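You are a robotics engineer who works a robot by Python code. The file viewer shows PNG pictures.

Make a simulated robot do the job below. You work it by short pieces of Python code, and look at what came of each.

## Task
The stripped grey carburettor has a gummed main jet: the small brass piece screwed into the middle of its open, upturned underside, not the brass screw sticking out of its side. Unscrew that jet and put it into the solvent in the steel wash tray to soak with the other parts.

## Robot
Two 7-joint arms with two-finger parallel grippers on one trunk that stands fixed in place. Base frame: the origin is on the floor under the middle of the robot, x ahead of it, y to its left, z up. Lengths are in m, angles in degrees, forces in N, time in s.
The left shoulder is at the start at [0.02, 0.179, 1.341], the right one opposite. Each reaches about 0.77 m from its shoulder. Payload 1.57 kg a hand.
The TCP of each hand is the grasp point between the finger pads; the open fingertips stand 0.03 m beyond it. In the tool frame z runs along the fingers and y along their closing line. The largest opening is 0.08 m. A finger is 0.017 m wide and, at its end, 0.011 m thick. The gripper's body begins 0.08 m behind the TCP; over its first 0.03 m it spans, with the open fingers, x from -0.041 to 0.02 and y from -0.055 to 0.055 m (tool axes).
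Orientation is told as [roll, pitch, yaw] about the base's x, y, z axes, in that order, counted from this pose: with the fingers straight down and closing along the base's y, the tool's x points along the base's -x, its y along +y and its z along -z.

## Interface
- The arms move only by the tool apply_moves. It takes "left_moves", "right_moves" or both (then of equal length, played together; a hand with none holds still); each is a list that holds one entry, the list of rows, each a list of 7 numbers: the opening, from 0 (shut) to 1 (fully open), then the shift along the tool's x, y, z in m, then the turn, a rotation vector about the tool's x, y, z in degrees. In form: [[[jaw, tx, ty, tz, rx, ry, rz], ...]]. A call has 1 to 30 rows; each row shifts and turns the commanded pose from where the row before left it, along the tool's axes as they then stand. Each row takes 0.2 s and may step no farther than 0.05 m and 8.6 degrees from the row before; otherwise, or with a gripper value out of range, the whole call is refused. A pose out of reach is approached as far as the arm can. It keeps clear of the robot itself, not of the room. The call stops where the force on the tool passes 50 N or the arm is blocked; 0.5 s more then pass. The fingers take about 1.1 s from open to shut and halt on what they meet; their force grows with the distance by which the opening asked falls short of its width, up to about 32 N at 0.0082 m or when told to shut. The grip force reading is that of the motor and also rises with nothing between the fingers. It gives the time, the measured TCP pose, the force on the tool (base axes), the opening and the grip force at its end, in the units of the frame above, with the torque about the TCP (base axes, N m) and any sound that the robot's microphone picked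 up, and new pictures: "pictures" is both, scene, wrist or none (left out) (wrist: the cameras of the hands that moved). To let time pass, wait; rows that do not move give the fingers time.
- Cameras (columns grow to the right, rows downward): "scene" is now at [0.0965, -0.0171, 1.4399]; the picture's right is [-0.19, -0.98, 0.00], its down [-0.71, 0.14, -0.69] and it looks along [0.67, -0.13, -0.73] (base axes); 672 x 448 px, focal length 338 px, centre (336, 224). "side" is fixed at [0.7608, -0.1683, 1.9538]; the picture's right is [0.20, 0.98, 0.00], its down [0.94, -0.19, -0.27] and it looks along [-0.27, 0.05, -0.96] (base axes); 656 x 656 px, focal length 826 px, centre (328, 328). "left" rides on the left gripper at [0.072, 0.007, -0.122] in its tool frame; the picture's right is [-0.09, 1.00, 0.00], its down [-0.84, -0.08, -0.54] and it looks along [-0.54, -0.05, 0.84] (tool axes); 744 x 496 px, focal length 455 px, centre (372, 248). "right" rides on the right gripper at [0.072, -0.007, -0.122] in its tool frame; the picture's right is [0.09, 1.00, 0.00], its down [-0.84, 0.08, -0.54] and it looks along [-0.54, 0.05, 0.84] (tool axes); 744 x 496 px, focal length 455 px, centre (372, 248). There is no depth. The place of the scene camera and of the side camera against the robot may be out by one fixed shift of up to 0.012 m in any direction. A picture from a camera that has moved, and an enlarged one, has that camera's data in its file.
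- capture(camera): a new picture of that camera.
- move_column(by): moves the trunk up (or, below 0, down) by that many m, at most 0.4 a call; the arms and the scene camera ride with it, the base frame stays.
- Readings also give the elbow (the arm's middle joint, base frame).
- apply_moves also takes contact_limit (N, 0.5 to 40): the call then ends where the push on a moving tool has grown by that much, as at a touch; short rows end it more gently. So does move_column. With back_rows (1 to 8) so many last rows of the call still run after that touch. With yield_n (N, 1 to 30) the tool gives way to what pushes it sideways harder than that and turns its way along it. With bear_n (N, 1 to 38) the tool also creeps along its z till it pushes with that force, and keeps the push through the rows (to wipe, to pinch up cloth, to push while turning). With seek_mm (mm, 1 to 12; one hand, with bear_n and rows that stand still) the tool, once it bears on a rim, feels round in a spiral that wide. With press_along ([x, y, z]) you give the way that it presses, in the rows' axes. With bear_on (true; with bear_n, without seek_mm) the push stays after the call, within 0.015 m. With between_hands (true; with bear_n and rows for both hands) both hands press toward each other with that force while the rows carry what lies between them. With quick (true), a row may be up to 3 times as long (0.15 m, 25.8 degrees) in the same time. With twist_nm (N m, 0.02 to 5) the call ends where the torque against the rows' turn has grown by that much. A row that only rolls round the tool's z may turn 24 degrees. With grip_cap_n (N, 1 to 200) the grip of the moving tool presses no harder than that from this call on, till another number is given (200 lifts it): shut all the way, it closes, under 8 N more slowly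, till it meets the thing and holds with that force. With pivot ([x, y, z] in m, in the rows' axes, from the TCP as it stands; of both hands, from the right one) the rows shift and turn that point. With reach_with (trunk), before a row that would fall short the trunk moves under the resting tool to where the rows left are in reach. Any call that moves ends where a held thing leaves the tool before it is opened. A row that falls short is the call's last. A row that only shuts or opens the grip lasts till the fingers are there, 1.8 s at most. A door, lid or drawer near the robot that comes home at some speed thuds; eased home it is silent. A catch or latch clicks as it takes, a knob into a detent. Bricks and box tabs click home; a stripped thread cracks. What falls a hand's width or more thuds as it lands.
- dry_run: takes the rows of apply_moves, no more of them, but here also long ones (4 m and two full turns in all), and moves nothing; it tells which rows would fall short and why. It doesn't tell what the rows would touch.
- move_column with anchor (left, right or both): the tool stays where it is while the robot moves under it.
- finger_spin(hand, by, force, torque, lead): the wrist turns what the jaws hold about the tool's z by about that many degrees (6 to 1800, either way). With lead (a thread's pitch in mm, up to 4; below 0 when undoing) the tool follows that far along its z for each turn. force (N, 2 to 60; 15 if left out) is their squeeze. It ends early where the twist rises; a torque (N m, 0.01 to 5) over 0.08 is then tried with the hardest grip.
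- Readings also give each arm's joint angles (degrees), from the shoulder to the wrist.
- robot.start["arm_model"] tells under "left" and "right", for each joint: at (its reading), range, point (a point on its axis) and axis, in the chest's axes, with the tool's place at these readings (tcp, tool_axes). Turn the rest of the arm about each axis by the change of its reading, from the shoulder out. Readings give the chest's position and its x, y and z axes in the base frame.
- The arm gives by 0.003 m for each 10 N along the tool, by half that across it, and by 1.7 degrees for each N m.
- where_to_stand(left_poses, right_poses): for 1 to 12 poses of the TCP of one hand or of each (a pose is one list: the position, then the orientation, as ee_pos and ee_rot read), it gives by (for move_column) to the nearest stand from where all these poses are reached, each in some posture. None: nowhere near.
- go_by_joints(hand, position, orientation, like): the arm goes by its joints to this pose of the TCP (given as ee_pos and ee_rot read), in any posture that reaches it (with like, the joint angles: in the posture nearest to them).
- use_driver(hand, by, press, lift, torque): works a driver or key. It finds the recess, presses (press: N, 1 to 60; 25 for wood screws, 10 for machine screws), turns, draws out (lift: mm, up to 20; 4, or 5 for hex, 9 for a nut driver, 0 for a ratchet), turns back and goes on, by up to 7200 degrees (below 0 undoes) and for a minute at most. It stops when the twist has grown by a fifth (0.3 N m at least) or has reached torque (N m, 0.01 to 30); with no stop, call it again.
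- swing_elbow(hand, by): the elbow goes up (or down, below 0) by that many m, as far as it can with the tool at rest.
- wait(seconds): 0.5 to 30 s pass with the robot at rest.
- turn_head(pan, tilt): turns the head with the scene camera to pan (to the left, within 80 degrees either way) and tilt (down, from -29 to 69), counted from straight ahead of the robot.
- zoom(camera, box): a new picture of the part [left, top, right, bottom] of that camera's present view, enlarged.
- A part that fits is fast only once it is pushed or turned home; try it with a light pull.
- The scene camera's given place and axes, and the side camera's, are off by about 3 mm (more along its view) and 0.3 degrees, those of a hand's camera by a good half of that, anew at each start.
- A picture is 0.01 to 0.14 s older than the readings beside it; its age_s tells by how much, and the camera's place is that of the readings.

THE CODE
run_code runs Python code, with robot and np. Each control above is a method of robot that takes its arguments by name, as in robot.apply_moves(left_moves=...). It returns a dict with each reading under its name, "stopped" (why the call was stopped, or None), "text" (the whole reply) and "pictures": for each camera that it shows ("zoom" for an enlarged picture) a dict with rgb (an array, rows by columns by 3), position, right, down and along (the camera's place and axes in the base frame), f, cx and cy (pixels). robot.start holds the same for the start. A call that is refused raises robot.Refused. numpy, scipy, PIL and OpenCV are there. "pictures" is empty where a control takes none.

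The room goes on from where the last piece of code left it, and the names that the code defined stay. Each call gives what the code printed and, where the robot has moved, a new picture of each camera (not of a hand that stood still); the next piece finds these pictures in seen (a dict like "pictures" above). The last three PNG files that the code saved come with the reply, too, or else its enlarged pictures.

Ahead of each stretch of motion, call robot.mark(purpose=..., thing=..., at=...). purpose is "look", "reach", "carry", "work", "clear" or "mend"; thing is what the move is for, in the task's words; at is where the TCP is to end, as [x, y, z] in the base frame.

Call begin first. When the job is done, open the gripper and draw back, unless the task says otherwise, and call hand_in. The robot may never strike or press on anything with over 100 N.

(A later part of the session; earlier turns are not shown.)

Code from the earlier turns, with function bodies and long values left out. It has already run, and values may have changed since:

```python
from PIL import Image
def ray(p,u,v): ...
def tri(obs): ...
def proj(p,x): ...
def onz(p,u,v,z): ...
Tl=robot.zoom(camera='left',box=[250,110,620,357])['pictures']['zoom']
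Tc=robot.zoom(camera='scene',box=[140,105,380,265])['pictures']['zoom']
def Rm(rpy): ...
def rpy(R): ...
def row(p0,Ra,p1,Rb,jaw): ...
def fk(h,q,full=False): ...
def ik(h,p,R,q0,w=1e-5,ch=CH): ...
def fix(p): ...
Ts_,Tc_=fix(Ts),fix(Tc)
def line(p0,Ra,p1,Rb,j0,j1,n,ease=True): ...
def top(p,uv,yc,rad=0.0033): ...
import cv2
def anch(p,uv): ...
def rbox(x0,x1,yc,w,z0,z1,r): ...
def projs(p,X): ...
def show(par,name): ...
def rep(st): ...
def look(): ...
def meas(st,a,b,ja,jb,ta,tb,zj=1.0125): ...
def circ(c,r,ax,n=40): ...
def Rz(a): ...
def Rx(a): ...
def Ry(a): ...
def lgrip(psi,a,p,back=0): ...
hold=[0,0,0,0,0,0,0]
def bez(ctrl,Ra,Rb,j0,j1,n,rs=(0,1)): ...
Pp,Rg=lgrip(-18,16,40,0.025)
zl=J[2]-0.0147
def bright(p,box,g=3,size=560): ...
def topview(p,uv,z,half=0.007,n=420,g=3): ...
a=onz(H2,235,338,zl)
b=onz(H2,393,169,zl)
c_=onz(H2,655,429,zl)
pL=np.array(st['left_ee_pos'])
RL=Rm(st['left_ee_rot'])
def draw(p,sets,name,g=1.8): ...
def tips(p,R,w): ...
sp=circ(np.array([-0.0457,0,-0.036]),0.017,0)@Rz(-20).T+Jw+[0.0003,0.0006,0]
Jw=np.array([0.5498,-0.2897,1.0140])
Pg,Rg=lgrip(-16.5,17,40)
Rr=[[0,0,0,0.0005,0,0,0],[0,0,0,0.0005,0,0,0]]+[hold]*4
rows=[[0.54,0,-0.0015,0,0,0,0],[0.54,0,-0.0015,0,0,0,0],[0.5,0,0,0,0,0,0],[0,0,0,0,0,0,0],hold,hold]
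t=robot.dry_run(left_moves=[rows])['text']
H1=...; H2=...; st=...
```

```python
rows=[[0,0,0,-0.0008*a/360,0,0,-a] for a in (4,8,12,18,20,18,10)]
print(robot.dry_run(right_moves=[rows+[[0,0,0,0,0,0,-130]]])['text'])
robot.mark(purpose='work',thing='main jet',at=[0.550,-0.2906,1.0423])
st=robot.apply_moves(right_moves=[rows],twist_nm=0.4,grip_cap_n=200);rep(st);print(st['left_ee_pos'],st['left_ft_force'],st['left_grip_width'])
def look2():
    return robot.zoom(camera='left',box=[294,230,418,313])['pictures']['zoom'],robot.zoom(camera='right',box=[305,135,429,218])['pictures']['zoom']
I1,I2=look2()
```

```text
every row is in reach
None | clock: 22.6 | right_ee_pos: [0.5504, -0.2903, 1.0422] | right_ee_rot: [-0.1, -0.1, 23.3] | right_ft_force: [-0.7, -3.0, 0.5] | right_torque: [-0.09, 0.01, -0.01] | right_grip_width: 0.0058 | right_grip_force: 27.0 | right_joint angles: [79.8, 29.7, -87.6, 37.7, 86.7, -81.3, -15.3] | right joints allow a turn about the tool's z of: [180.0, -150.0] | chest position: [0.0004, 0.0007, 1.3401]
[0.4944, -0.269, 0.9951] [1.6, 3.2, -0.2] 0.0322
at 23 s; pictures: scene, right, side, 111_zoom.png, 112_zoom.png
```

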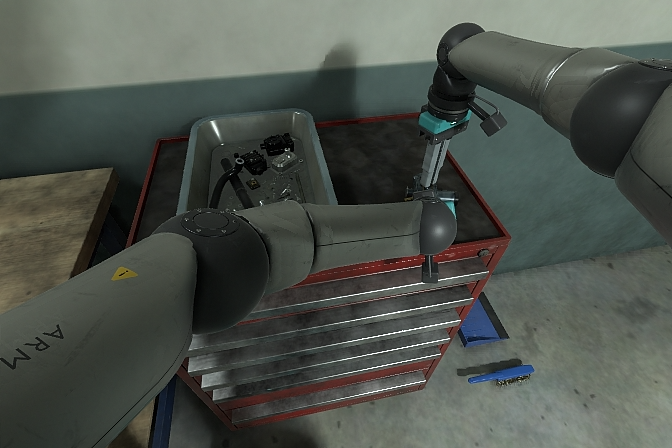

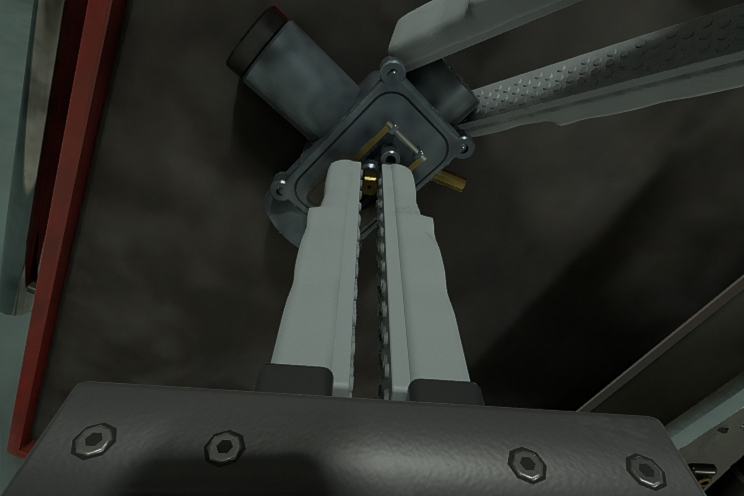

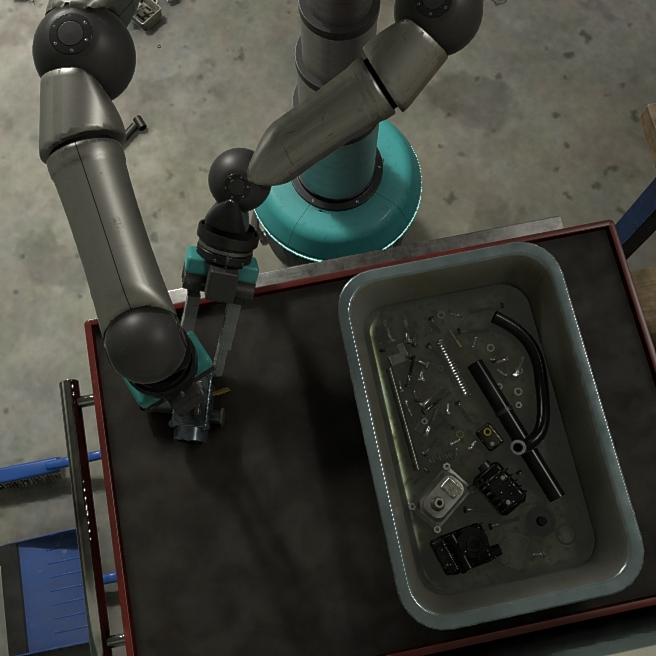

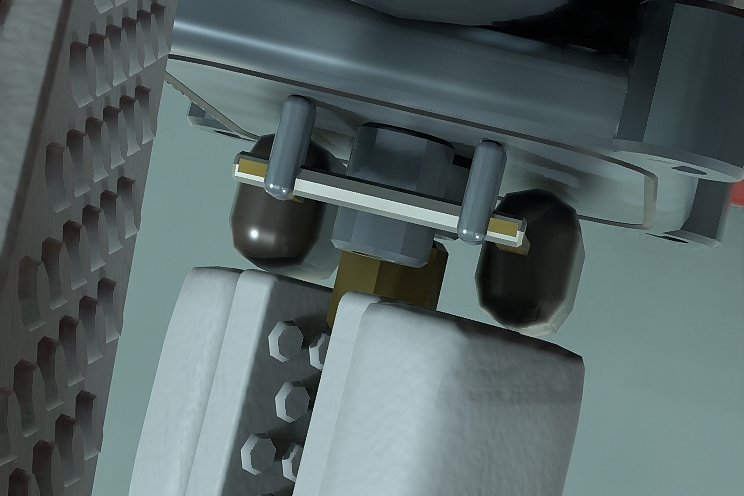

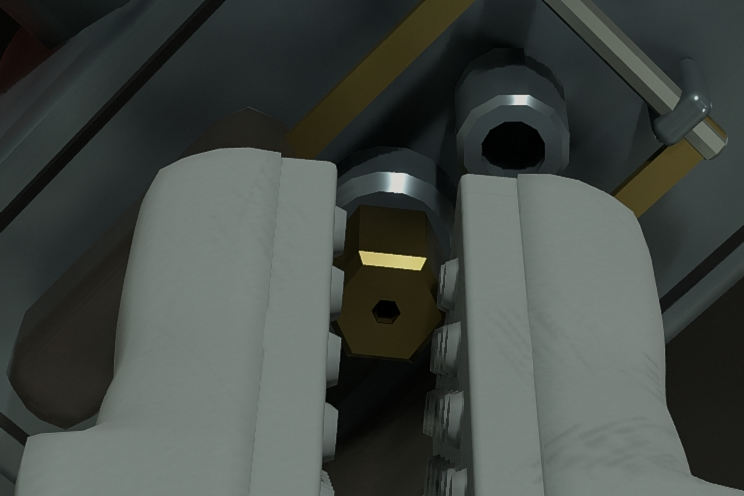

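```python
robot.mark(purpose='work',thing='main jet',at=[0.550,-0.2905,1.043])
st=robot.finger_spin(hand='right',by=-450,force=22,lead=-0.7);rep(st);print(st['left_ee_pos'],st['left_ft_force'],st['left_grip_width'])
I1,I2=look2()
```

```text
None | clock: 40.4 | right_ee_pos: [0.5495, -0.2921, 1.0439] | right_ee_rot: [0.2, -0.4, 113.7] | right_ft_force: [-0.5, 0.3, -0.5] | right_mean force: [-0.2, -0.47, -0.95] | right_torque: [-0.02, 0.03, 0.01] | right_grip_width: 0.0128 | right_grip_force: 0.0 | right_joint angles: [71.2, 27.2, -57.8, 37.1, 62.0, -90.2, -108.7] | chest position: [0.0005, 0.001, 1.3402] | fingers rolled: -450.0 | strokes: 4
[0.4941, -0.2693, 0.9957] [1.5, 0.4, -0.2] 0.0318
at 40 s; pictures: scene, right, side, 115_zoom.png, 116_zoom.png
```

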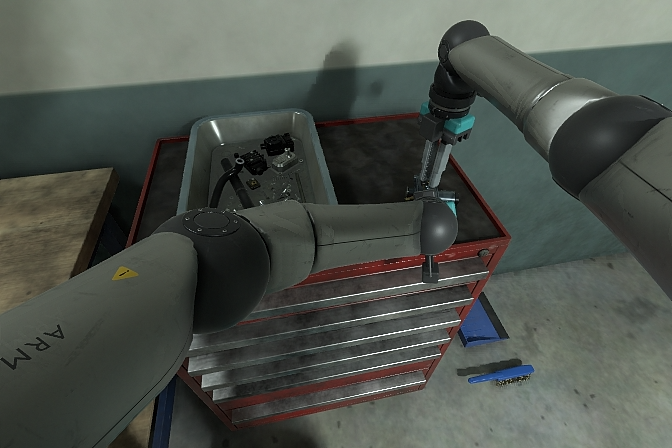

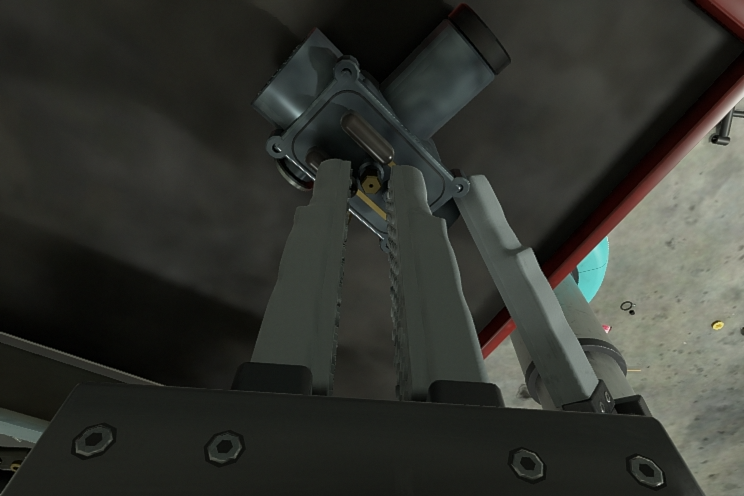

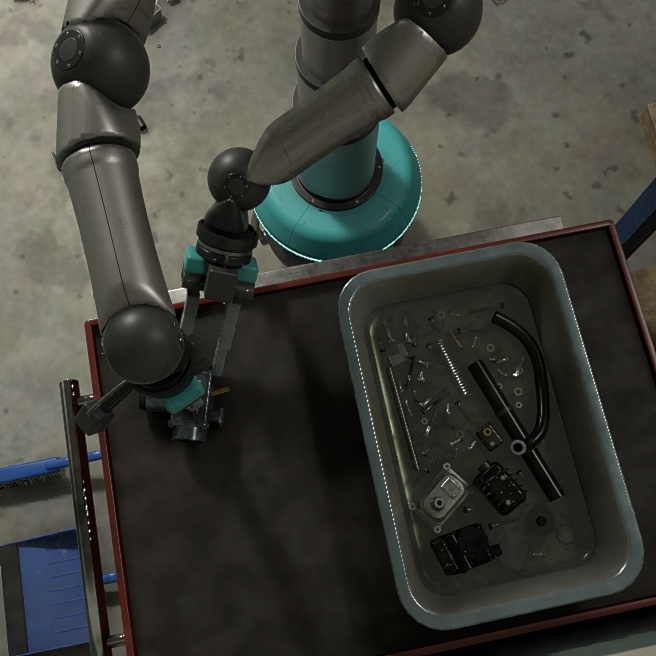

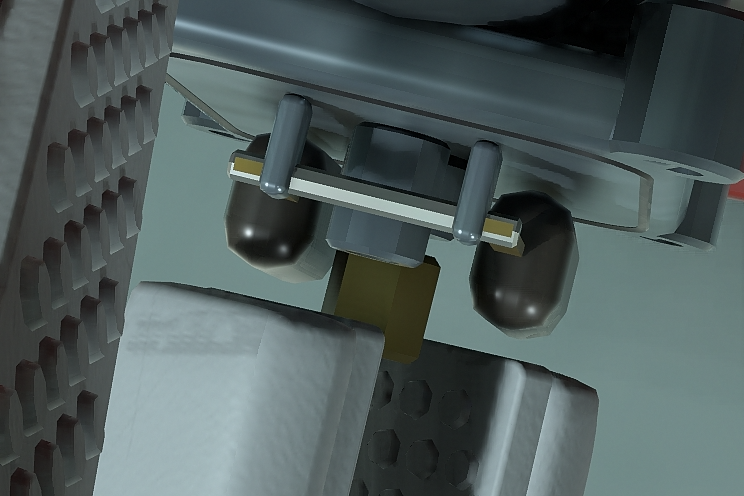

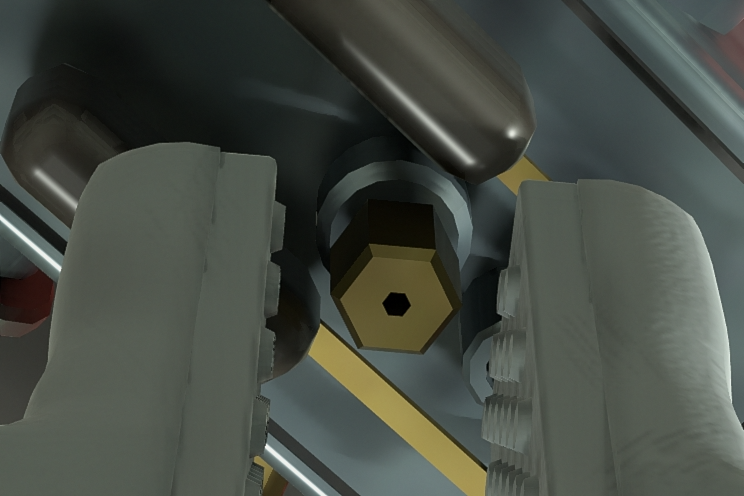

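```python
def roll(shift,ang,jaw,prof):
    w=np.array(prof,float);w/=w.sum();rows=[];A=0
    for k in w:
        s=Rz(-A)@(np.array(shift)*k);rows.append([jaw,*map(float,s),0,0,float(ang*k)]);A+=ang*k
    return rows
robot.mark(purpose='work',thing='main jet',at=[0.550,-0.291,1.044])
st=robot.apply_moves(right_moves=[roll([-0.0002,0.0005,0.0013],120,0.16,[14,23,23,23,23,14])]);rep(st)
I0=robot.zoom(camera='left',box=[294,230,418,313])['pictures']['zoom']
if st['stopped'] is None and abs(st['right_ft_force'][2])<2.5:
    st=robot.finger_spin(hand='right',by=-720,force=22,lead=-0.7);rep(st);print(st['left_ee_pos'],st['left_ft_force'],st['left_grip_width'])
I1,I2=look2()
```

```text
None | clock: 42.1 | right_ee_pos: [0.55, -0.2918, 1.0416] | right_ee_rot: [0.3, 0.3, -6.3] | right_ft_force: [0.7, -0.1, 0.3] | right_torque: [0.02, -0.08, -0.01] | right_grip_width: 0.0128 | right_grip_force: 0.2 | right_joint angles: [67.7, 24.8, -44.2, 37.0, 49.9, -93.5, 8.9] | right joints allow a turn about the tool's z of: [170.0, -180.0] | chest position: [0.0004, 0.0009, 1.3402]
it has come off its thread and is still held | clock: 55.0 | right_ee_pos: [0.5491, -0.2915, 1.0484] | right_ee_rot: [-0.1, -0.5, 153.4] | right_ft_force: [0.0, -0.4, 0.6] | right_torque: [-0.03, 0.02, 0.0] | right_grip_width: 0.0059 | right_grip_force: 19.8 | right_joint angles: [69.2, 25.9, -48.6, 37.5, 53.9, -93.3, -149.7] | chest position: [0.0004, 0.001, 1.3402] | fingers rolled: -340.0 | strokes: 3 | stopped: it has come off its thread and is still held
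[0.4941, -0.2693, 0.9958] [0.0, 0.0, -0.3] 0.032
at 55 s; pictures: scene, right, side, 119_zoom.png, 121_zoom.png, 122_zoom.png
```

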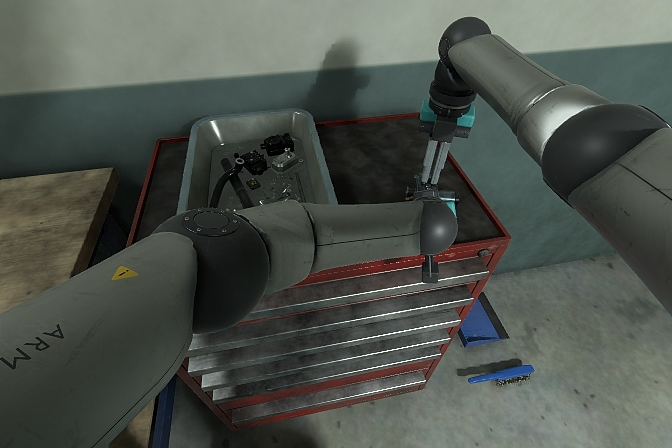

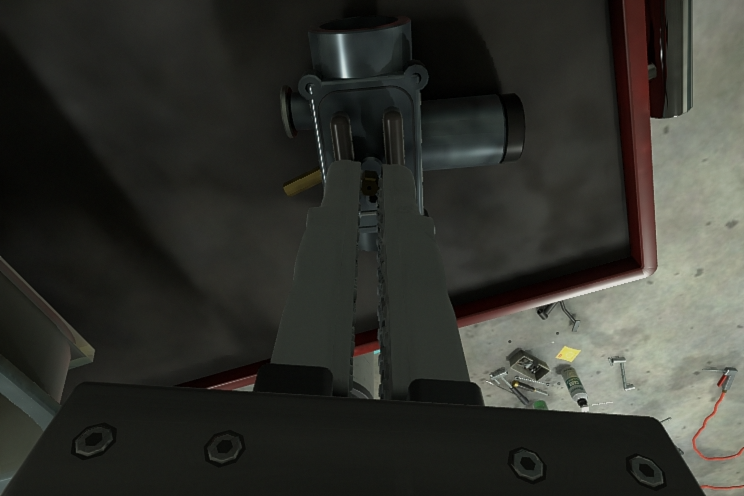

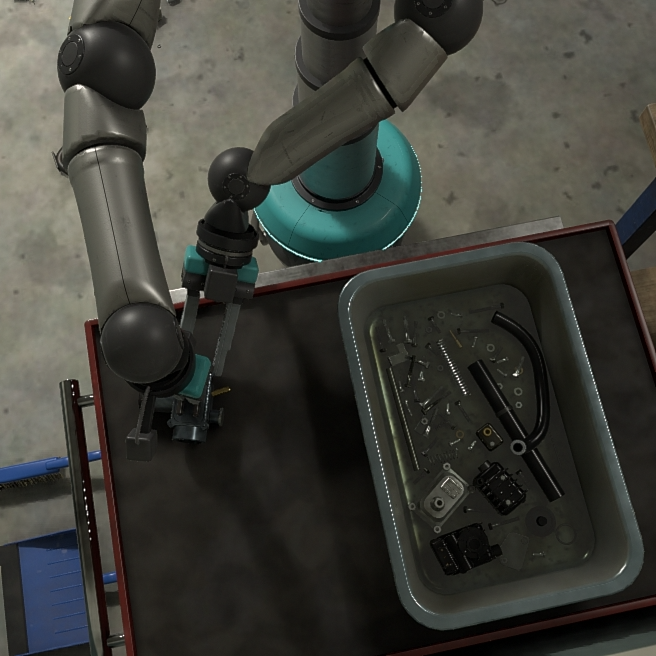

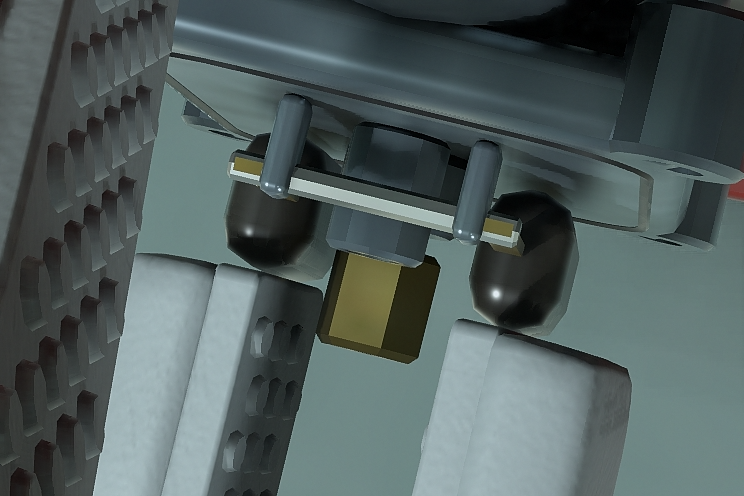

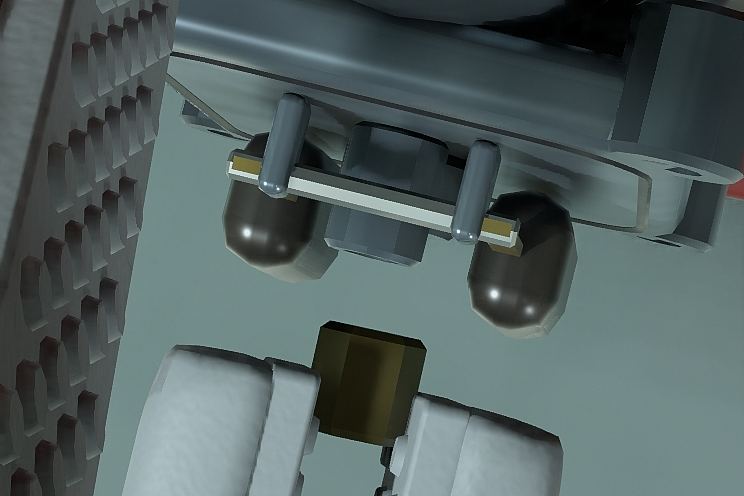

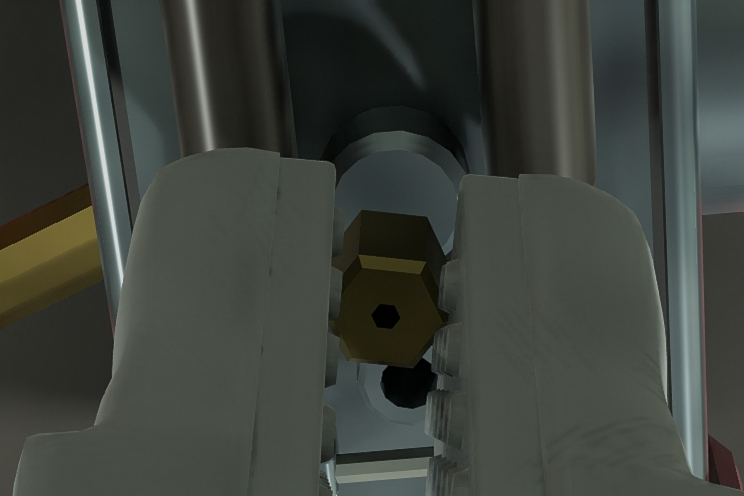

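```python
T1=robot.zoom(camera='side',box=[350,270,530,450])['pictures']['zoom'];T1f=fix(T1)
def ortho(p,x0,x1,y0,y1,z,ppm=4000,g=1.8):
    xs=np.arange(x1,x0,-1/ppm);ys=np.arange(y1,y0,-1/ppm);X,Y=np.meshgrid(xs,ys,indexing='ij')
    q=projs(p,np.c_[X.ravel(),Y.ravel(),0*X.ravel()+z]).reshape(*X.shape,2).astype(np.float32)
    im=np.clip(cv2.remap(p['rgb'],q[...,0]-.5,q[...,1]-.5,cv2.INTER_CUBIC).astype(float)*g,0,255).astype(np.uint8)
    for x in np.arange(np.ceil(x0*50)/50,x1,0.02):
        v=int((x1-x)*ppm);cv2.line(im,(0,v),(12,v),(255,255,0));cv2.putText(im,'%.2f'%x,(14,v+4),0,0.45,(255,255,0))
    for y in np.arange(np.ceil(y0*50)/50,y1,0.02):
        v=int((y1-y)*ppm);cv2.line(im,(v,0),(v,12),(255,255,0));cv2.putText(im,'%.2f'%y,(v-18,26),0,0.45,(255,255,0))
    return im
Image.fromarray(ortho(T1f,0.44,0.66,-0.12,0.12,0.963)).save('o.png')
Image.fromarray(cv2.resize(np.clip(Tc['rgb'][180:400,230:540]*1.6,0,255).astype(np.uint8),None,fx=3,fy=3,interpolation=cv2.INTER_CUBIC)).save('o2.png')
T2=robot.zoom(camera='scene',box=[195,115,330,205])['pictures']['zoom'];Image.fromarray(T2['rgb']).save('o3.png')
```

```text
at 55 s; pictures: o.png, o2.png, o3.png
```

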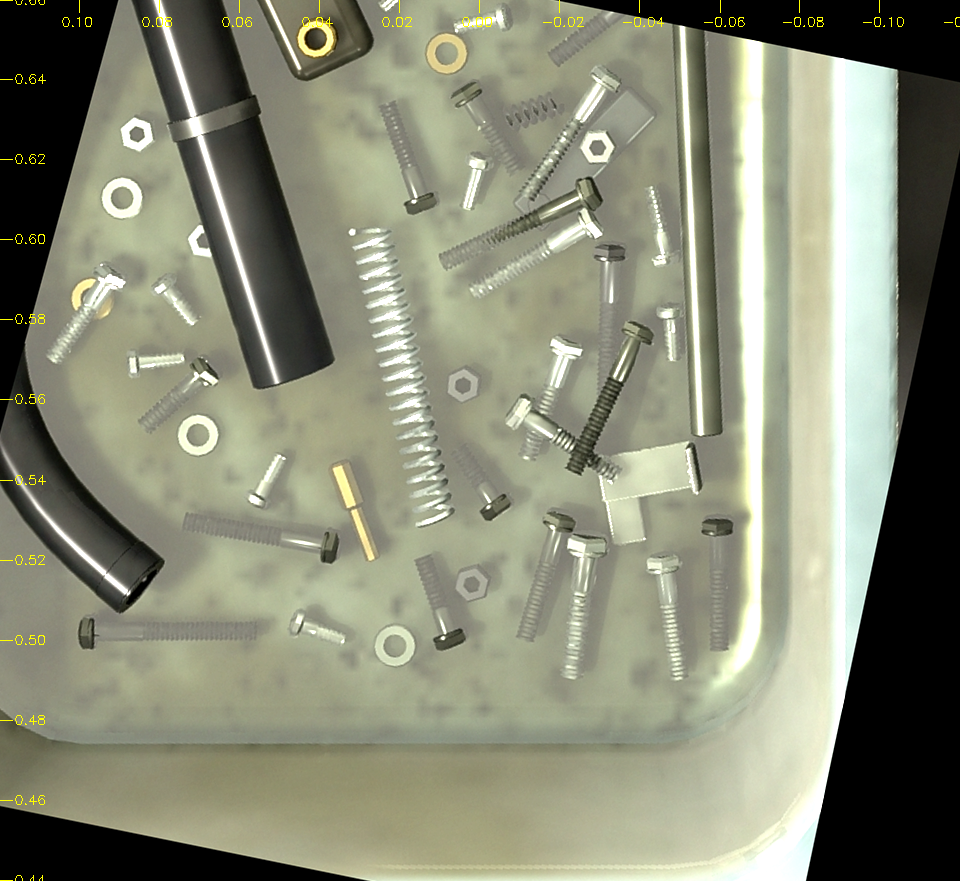

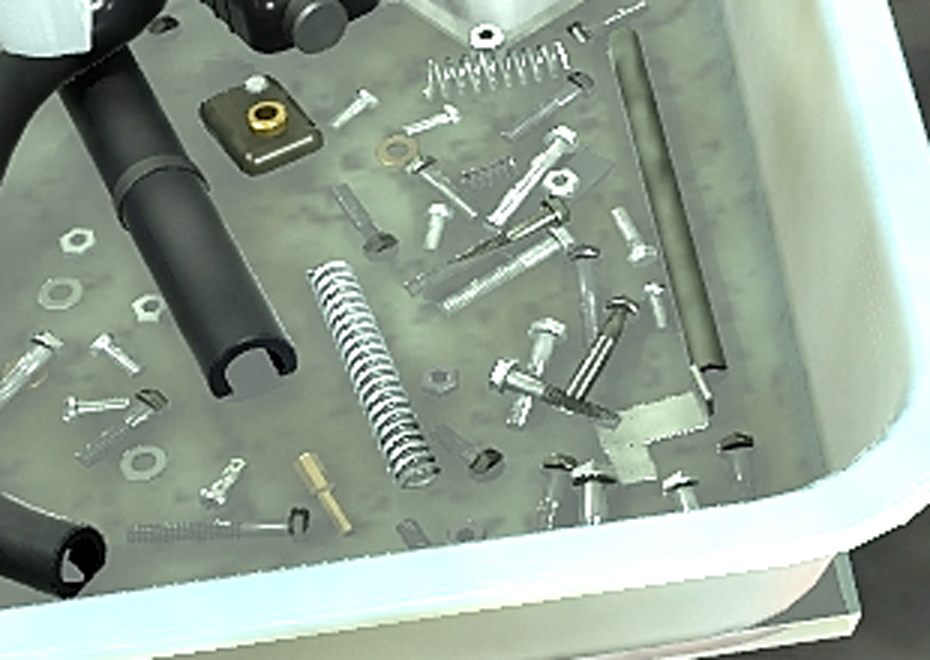

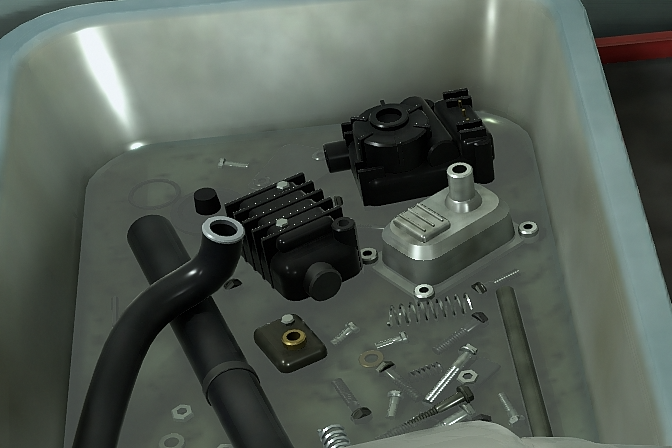

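```python
pL=np.array(st['left_ee_pos']);RL=Rm(st['left_ee_rot']);pR=np.array(st['right_ee_pos']);RR=Rm(st['right_ee_rot'])
park=np.array([0.39,0.21,1.15])
rows,poses=bez([pL,pL-0.13*RL[:,2],[0.38,-0.05,1.13],park],RL,Rm([0,-30,0]),0.58,0.58,18,(0.12,1))
Lr=[[0.58,0,0,0,0,0,0],[0.58,0,0,0,0,0,0]]+rows
for p,R in poses[1::2]: print((p+0.03*R[:,2]).round(3),(p+R@[0.09,0,-0.12]).round(3))
Rr=line(pR,RR,pR+[0,0,0.03],RR,0,0,8)+[hold]*12
t=robot.dry_run(left_moves=[Lr],right_moves=[Rr])['text'];print(t,max(np.linalg.norm(x[1:4]) for x in Lr))
if t.startswith('every') and max(np.linalg.norm(x[1:4]) for x in Lr)<0.05:
    robot.mark(purpose='clear',thing='carburettor',at=park.tolist())
    st=robot.apply_moves(left_moves=[Lr],right_moves=[Rr]);print(st['stopped'],st['text'])
    K1=robot.zoom(camera='scene',box=[380,140,490,225])['pictures']['zoom']
```

```text
[ 0.506 -0.275  0.986] [ 0.342 -0.219  1.011]
[ 0.484 -0.256  1.006] [ 0.32  -0.2    1.032]
[ 0.457 -0.216  1.033] [ 0.293 -0.168  1.069]
[ 0.433 -0.154  1.06 ] [ 0.27  -0.115  1.108]
[ 0.416 -0.071  1.084] [ 0.254 -0.042  1.144]
[0.407 0.023 1.103] [0.248 0.041 1.173]
[0.404 0.114 1.116] [0.248 0.123 1.193]
[0.404 0.183 1.122] [0.25  0.186 1.205]
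[0.405 0.21  1.124] [0.252 0.21  1.209]
every row is in reach 0.04776562156134414
None clock: 59.3
left_ee_pos: [0.3884, 0.2085, 1.1532]
left_ee_rot: [0.0, -30.3, -0.4]
left_ft_force: [-0.8, 0.2, -0.7]
left_torque: [-0.01, -0.01, 0.01]
left_grip_width: 0.047
left_grip_force: 0.0
left_joint angles: [98.9, 69.5, -101.4, 135.6, -118.4, 74.0, -109.5]
left_elbow: [0.1474, 0.4458, 1.3587]
right_ee_pos: [0.5497, -0.2934, 1.0776]
right_ee_rot: [-0.1, -0.5, 153.4]
right_ft_force: [-0.1, -0.3, -0.9]
right_torque: [-0.02, 0.0, -0.03]
right_grip_width: 0.0059
right_grip_force: 32.0
right_joint angles: [71.3, 26.9, -48.1, 40.0, 54.2, -97.2, -148.8]
right_elbow: [0.2802, -0.2944, 1.2732]
left joints allow a turn about the tool's z of: [60.0, -290.0]
right joints allow a turn about the tool's z of: [340.0, -20.0]
trunk travel left (down, up): [-0.393, 0.177]
chest position: [0.0003, 0.001, 1.3402]
chest axes: [[1.0, 0.0, 0.0001], [0.0, 1.0, -0.0001], [-0.0001, 0.0001, 1.0]]
head pan, tilt: [-11.2, 46.7]
at 59 s; pictures: scene, right, left, side, 128_zoom.png
```

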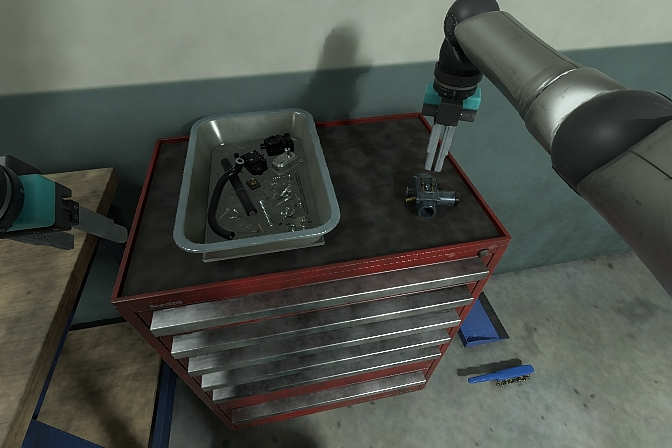

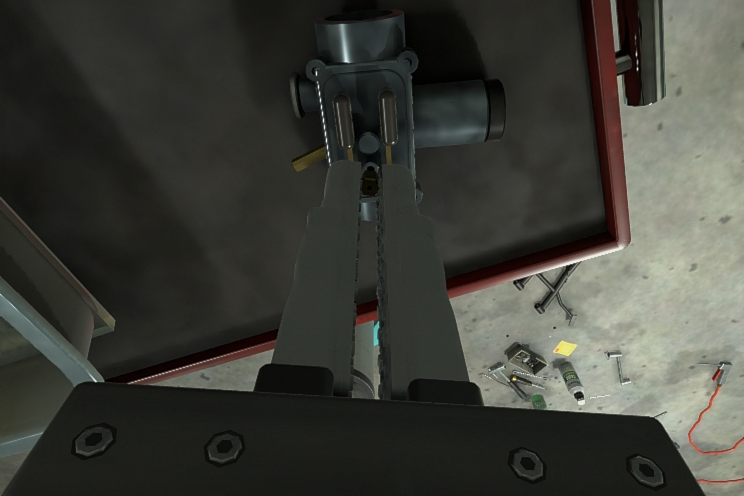

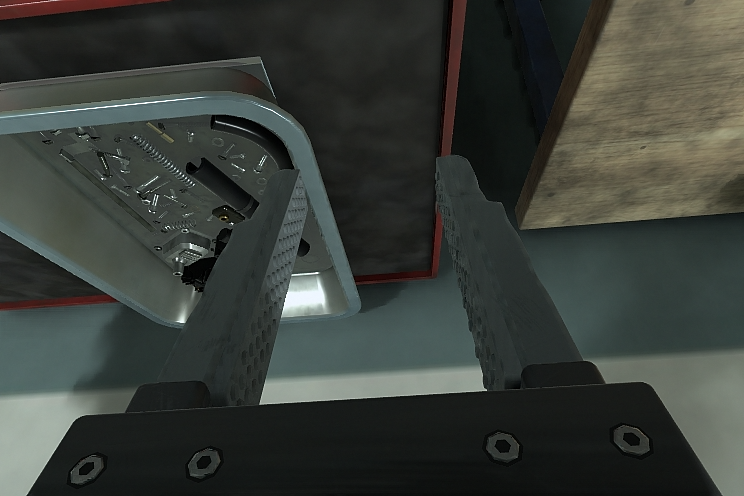

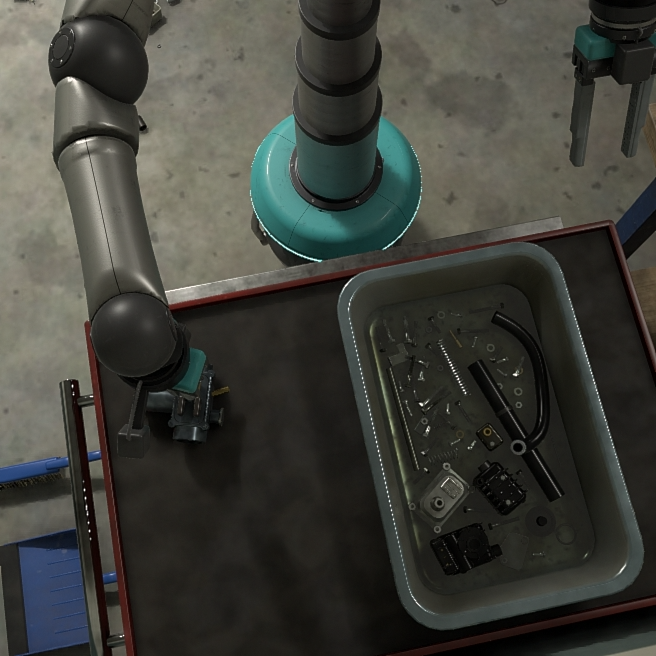

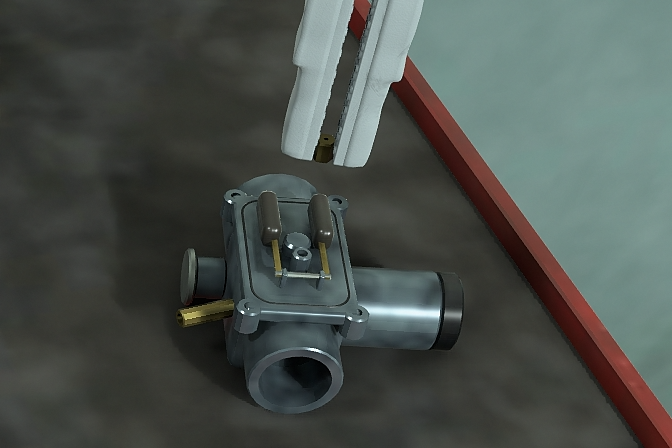

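```python
pR=np.array(st['right_ee_pos']);RR=Rm(st['right_ee_rot'])
D=np.array([0.511,0.026,1.025])
rows,poses=bez([pR,[0.54,-0.2,1.13],[0.513,0.02,1.14],[0.511,0.026,1.10],D],RR,Rm([0,0,90]),0,0,18,(0,0.85))
for p,R in poses: print(p.round(3),end=' ')
t=robot.dry_run(right_moves=[rows+[[0,0,0,0.025,0,0,0]]])['text'];print(t,max(np.linalg.norm(x[1:4]) for x in rows),max(np.linalg.norm(x[4:]) for x in rows))
if t.startswith('every'):
    robot.mark(purpose='carry',thing='main jet',at=[0.511,0.026,1.003])
    st=robot.apply_moves(right_moves=[rows]);rep(st)
    M1=robot.zoom(camera='right',box=[250,90,490,250])['pictures']['zoom']
    M2=robot.zoom(camera='scene',box=[225,190,315,250])['pictures']['zoom']
```

```text
[ 0.549 -0.29   1.079] [ 0.548 -0.28   1.084] [ 0.546 -0.262  1.092] [ 0.543 -0.237  1.1  ] [ 0.54  -0.204  1.108] [ 0.535 -0.167  1.114] [ 0.531 -0.127  1.118] [ 0.526 -0.088  1.119] [ 0.521 -0.053  1.116] [ 0.518 -0.024  1.11 ] [ 0.515 -0.003  1.1  ] [0.513 0.012 1.088] [0.512 0.02  1.074] [0.511 0.024 1.059] [0.511 0.025 1.046] [0.511 0.026 1.035] [0.511 0.026 1.028] [0.511 0.026 1.025] every row is in reach 0.040470422433718414 6.190244058075954
None | clock: 63.2 | right_ee_pos: [0.508, 0.028, 1.0252] | right_ee_rot: [0.1, 0.2, 90.4] | right_ft_force: [0.6, -0.6, 0.0] | right_torque: [0.02, -0.04, 0.0] | right_grip_width: 0.0059 | right_grip_force: 32.5 | right_joint angles: [62.4, -7.7, -46.9, 43.8, 37.4, -96.9, -53.5] | right joints allow a turn about the tool's z of: [240.0, -120.0] | chest position: [0.0004, 0.0009, 1.3402]
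at 63 s; pictures: scene, right, side, 132_zoom.png, 133_zoom.png
```

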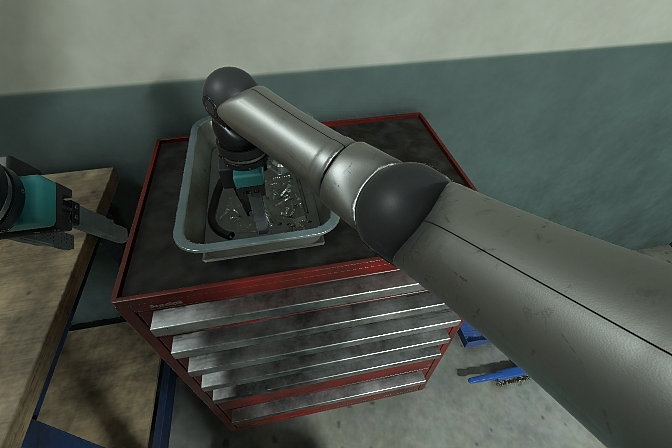

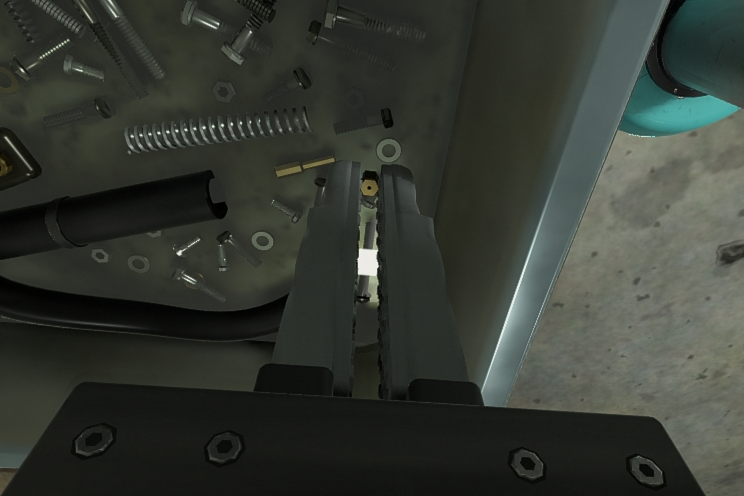

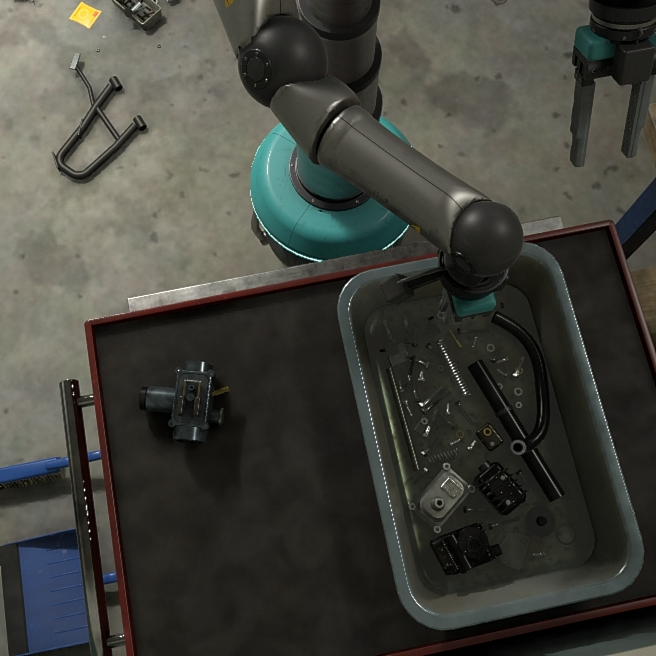

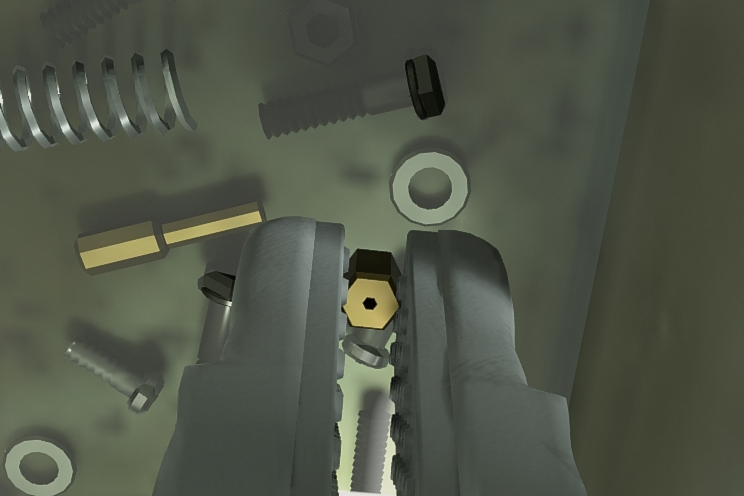

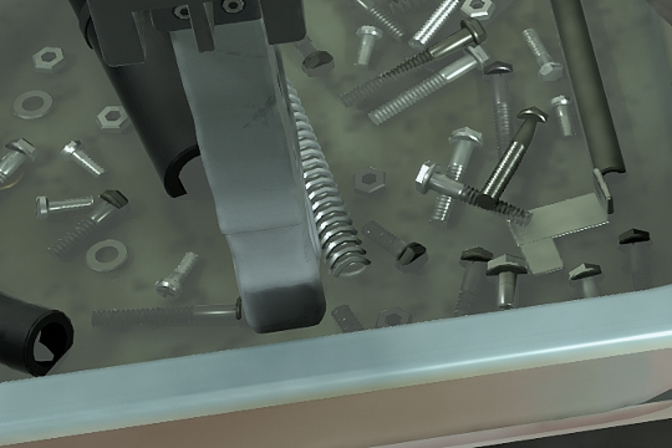

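```python
M2f=fix(M2)
print(tri([(M1,430,188),(Ts_,231,168),(Tl,335,118)]),tri([(M1,40,467),(Ts_,329,234),(Tl,440,210),(M2f,107,255)]),tri([(M1,40,467),(M2f,107,255)]))
for n,uv in dict(washer=(430,188),pin=(265,213),bolthead=(218,286),screw=(368,350),boltend=(265,122),bolthead2=(425,88),spring=(180,90)).items(): print(n,onz(M1,*uv,0.966))
```

```text
(array([0.5   , 0.0238, 0.9635]), [3.2, 3.1, 1.4]) (array([0.5526, 0.0716, 0.9661]), [3.5, 2.1, 2.7, 1.4]) (array([0.555 , 0.0721, 0.965 ]), [2.1, 2.1])
washer [0.503  0.0245 0.966 ]
pin [0.5246 0.0302 0.966 ]
bolthead [0.5305 0.0416 0.966 ]
screw [0.5089 0.0493 0.966 ]
boltend [0.5253 0.0178 0.966 ]
bolthead2 [0.5052 0.0113 0.966 ]
spring [0.5364 0.0147 0.966 ]
at 63 s; pictures: none, as the robot has not moved
```

```python
pR=np.array(st['right_ee_pos']);RR=Rm(st['right_ee_rot'])
D=np.array([0.5150,0.0280,1.0025])
robot.mark(purpose='carry',thing='main jet',at=D.tolist())
st=robot.apply_moves(right_moves=[line(pR,RR,D,RR,0,0,6)],contact_limit=2.5);rep(st)
M1=robot.zoom(camera='right',box=[280,110,460,230])['pictures']['zoom']
if st['right_ee_pos'][2]<1.008:
    robot.mark(purpose='clear',thing='main jet',at=[0.50,0.02,1.13])
    st=robot.apply_moves(right_moves=[[[0.17,0,0,0,0,0,0]]]);rep(st)
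    M3=robot.zoom(camera='right',box=[280,110,460,230])['pictures']['zoom']
```

```text
None | clock: 64.7 | right_ee_pos: [0.5146, 0.0271, 1.0016] | right_ee_rot: [0.1, 0.2, 90.5] | right_ft_force: [0.3, 0.5, 0.0] | right_torque: [-0.01, -0.02, 0.04] | right_grip_width: 0.0059 | right_grip_force: 32.5 | right_joint angles: [63.5, -10.3, -47.2, 34.2, 36.9, -90.8, -56.9] | right joints allow a turn about the tool's z of: [240.0, -120.0] | chest position: [0.0004, 0.001, 1.3402]
None | clock: 65.2 | right_ee_pos: [0.5147, 0.0274, 1.0019] | right_ee_rot: [0.0, 0.2, 90.5] | right_ft_force: [0.8, 0.3, -0.3] | right_mean force: [0.27, 0.01, 0.0] | right_torque: [0.01, 0.03, 0.0] | right_grip_width: 0.014 | right_grip_force: 0.1 | right_joint angles: [63.5, -10.3, -47.2, 34.2, 36.9, -90.7, -56.9] | right joints allow a turn about the tool's z of: [240.0, -120.0] | chest position: [0.0004, 0.0009, 1.3402]
at 65 s; pictures: scene, right, side, 136_zoom.png, 138_zoom.png
```

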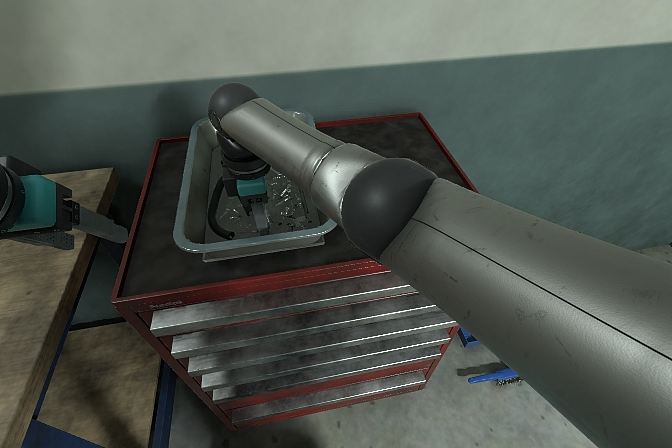

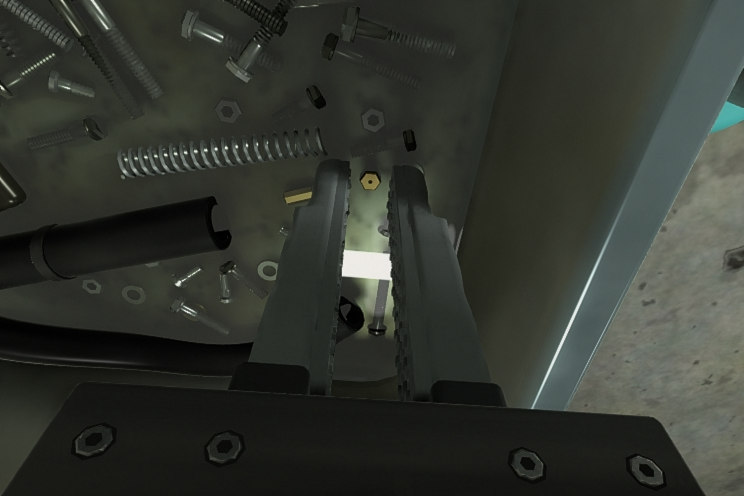

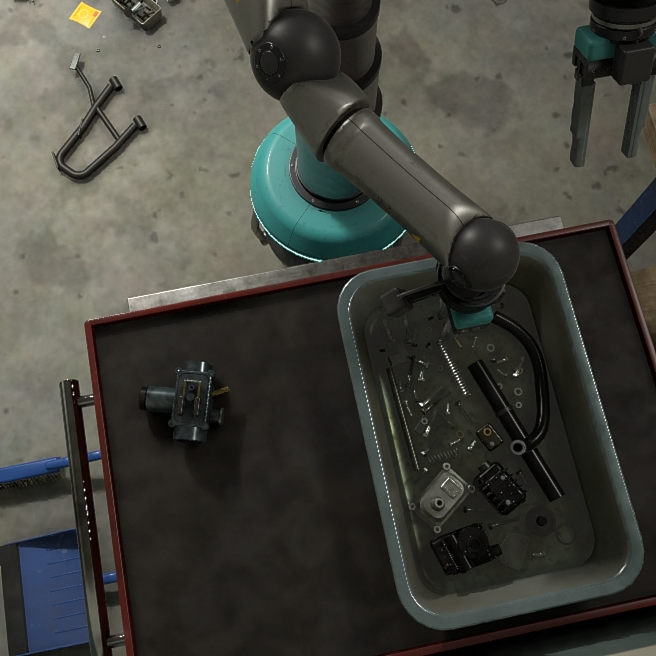

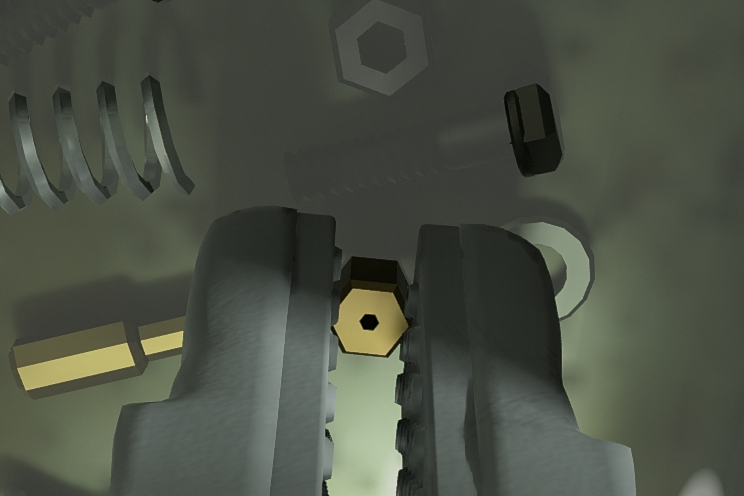

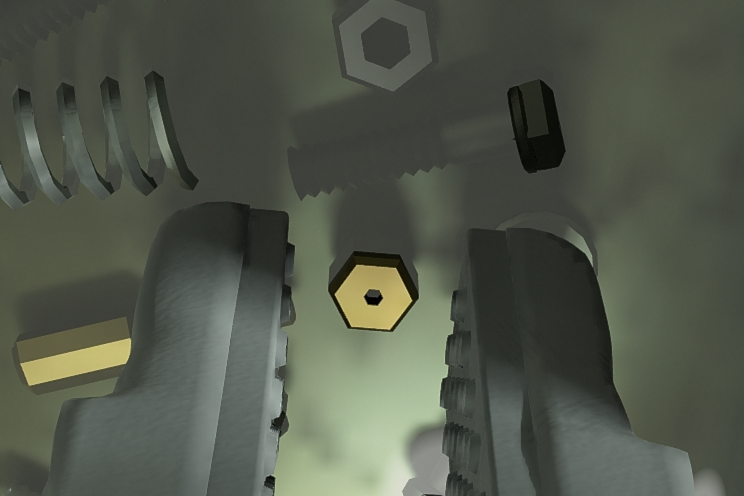

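```python
pR=np.array(st['right_ee_pos']);RR=Rm(st['right_ee_rot'])
E=np.array([0.44,-0.08,1.17])
rows,poses=bez([pR,pR+[0,0,0.09],pR+[-0.01,-0.01,0.16],E],RR,RR,0.17,0.17,10)
for i,x in enumerate(rows): x[0]=0.17 if i<3 else min(1,0.17+0.17*(i-2))
t=robot.dry_run(right_moves=[rows])['text'];print(t)
if t.startswith('every'):
    robot.mark(purpose='clear',thing='main jet',at=E.tolist())
    st=robot.apply_moves(right_moves=[rows]);rep(st)
    N1=robot.zoom(camera='side',box=[390,275,500,385])['pictures']['zoom']
    N2=robot.zoom(camera='side',box=[130,345,240,455])['pictures']['zoom']
    N3=robot.zoom(camera='side',box=[325,230,655,560])['pictures']['zoom']
```

```text
every row is in reach
None | clock: 68.3 | right_ee_pos: [0.44, -0.0803, 1.1702] | right_ee_rot: [-0.1, -0.1, 90.4] | right_ft_force: [-0.2, 0.1, 0.7] | right_torque: [-0.03, -0.02, -0.03] | right_grip_width: 0.0803 | right_grip_force: 0.1 | right_joint angles: [73.5, 24.5, -57.9, 91.1, 74.0, -114.3, -31.6] | right joints allow a turn about the tool's z of: [200.0, -140.0] | chest position: [-0.0009, -0.0001, 1.3404]
at 68 s; pictures: scene, right, side, 142_zoom.png, 143_zoom.png, 144_zoom.png
```

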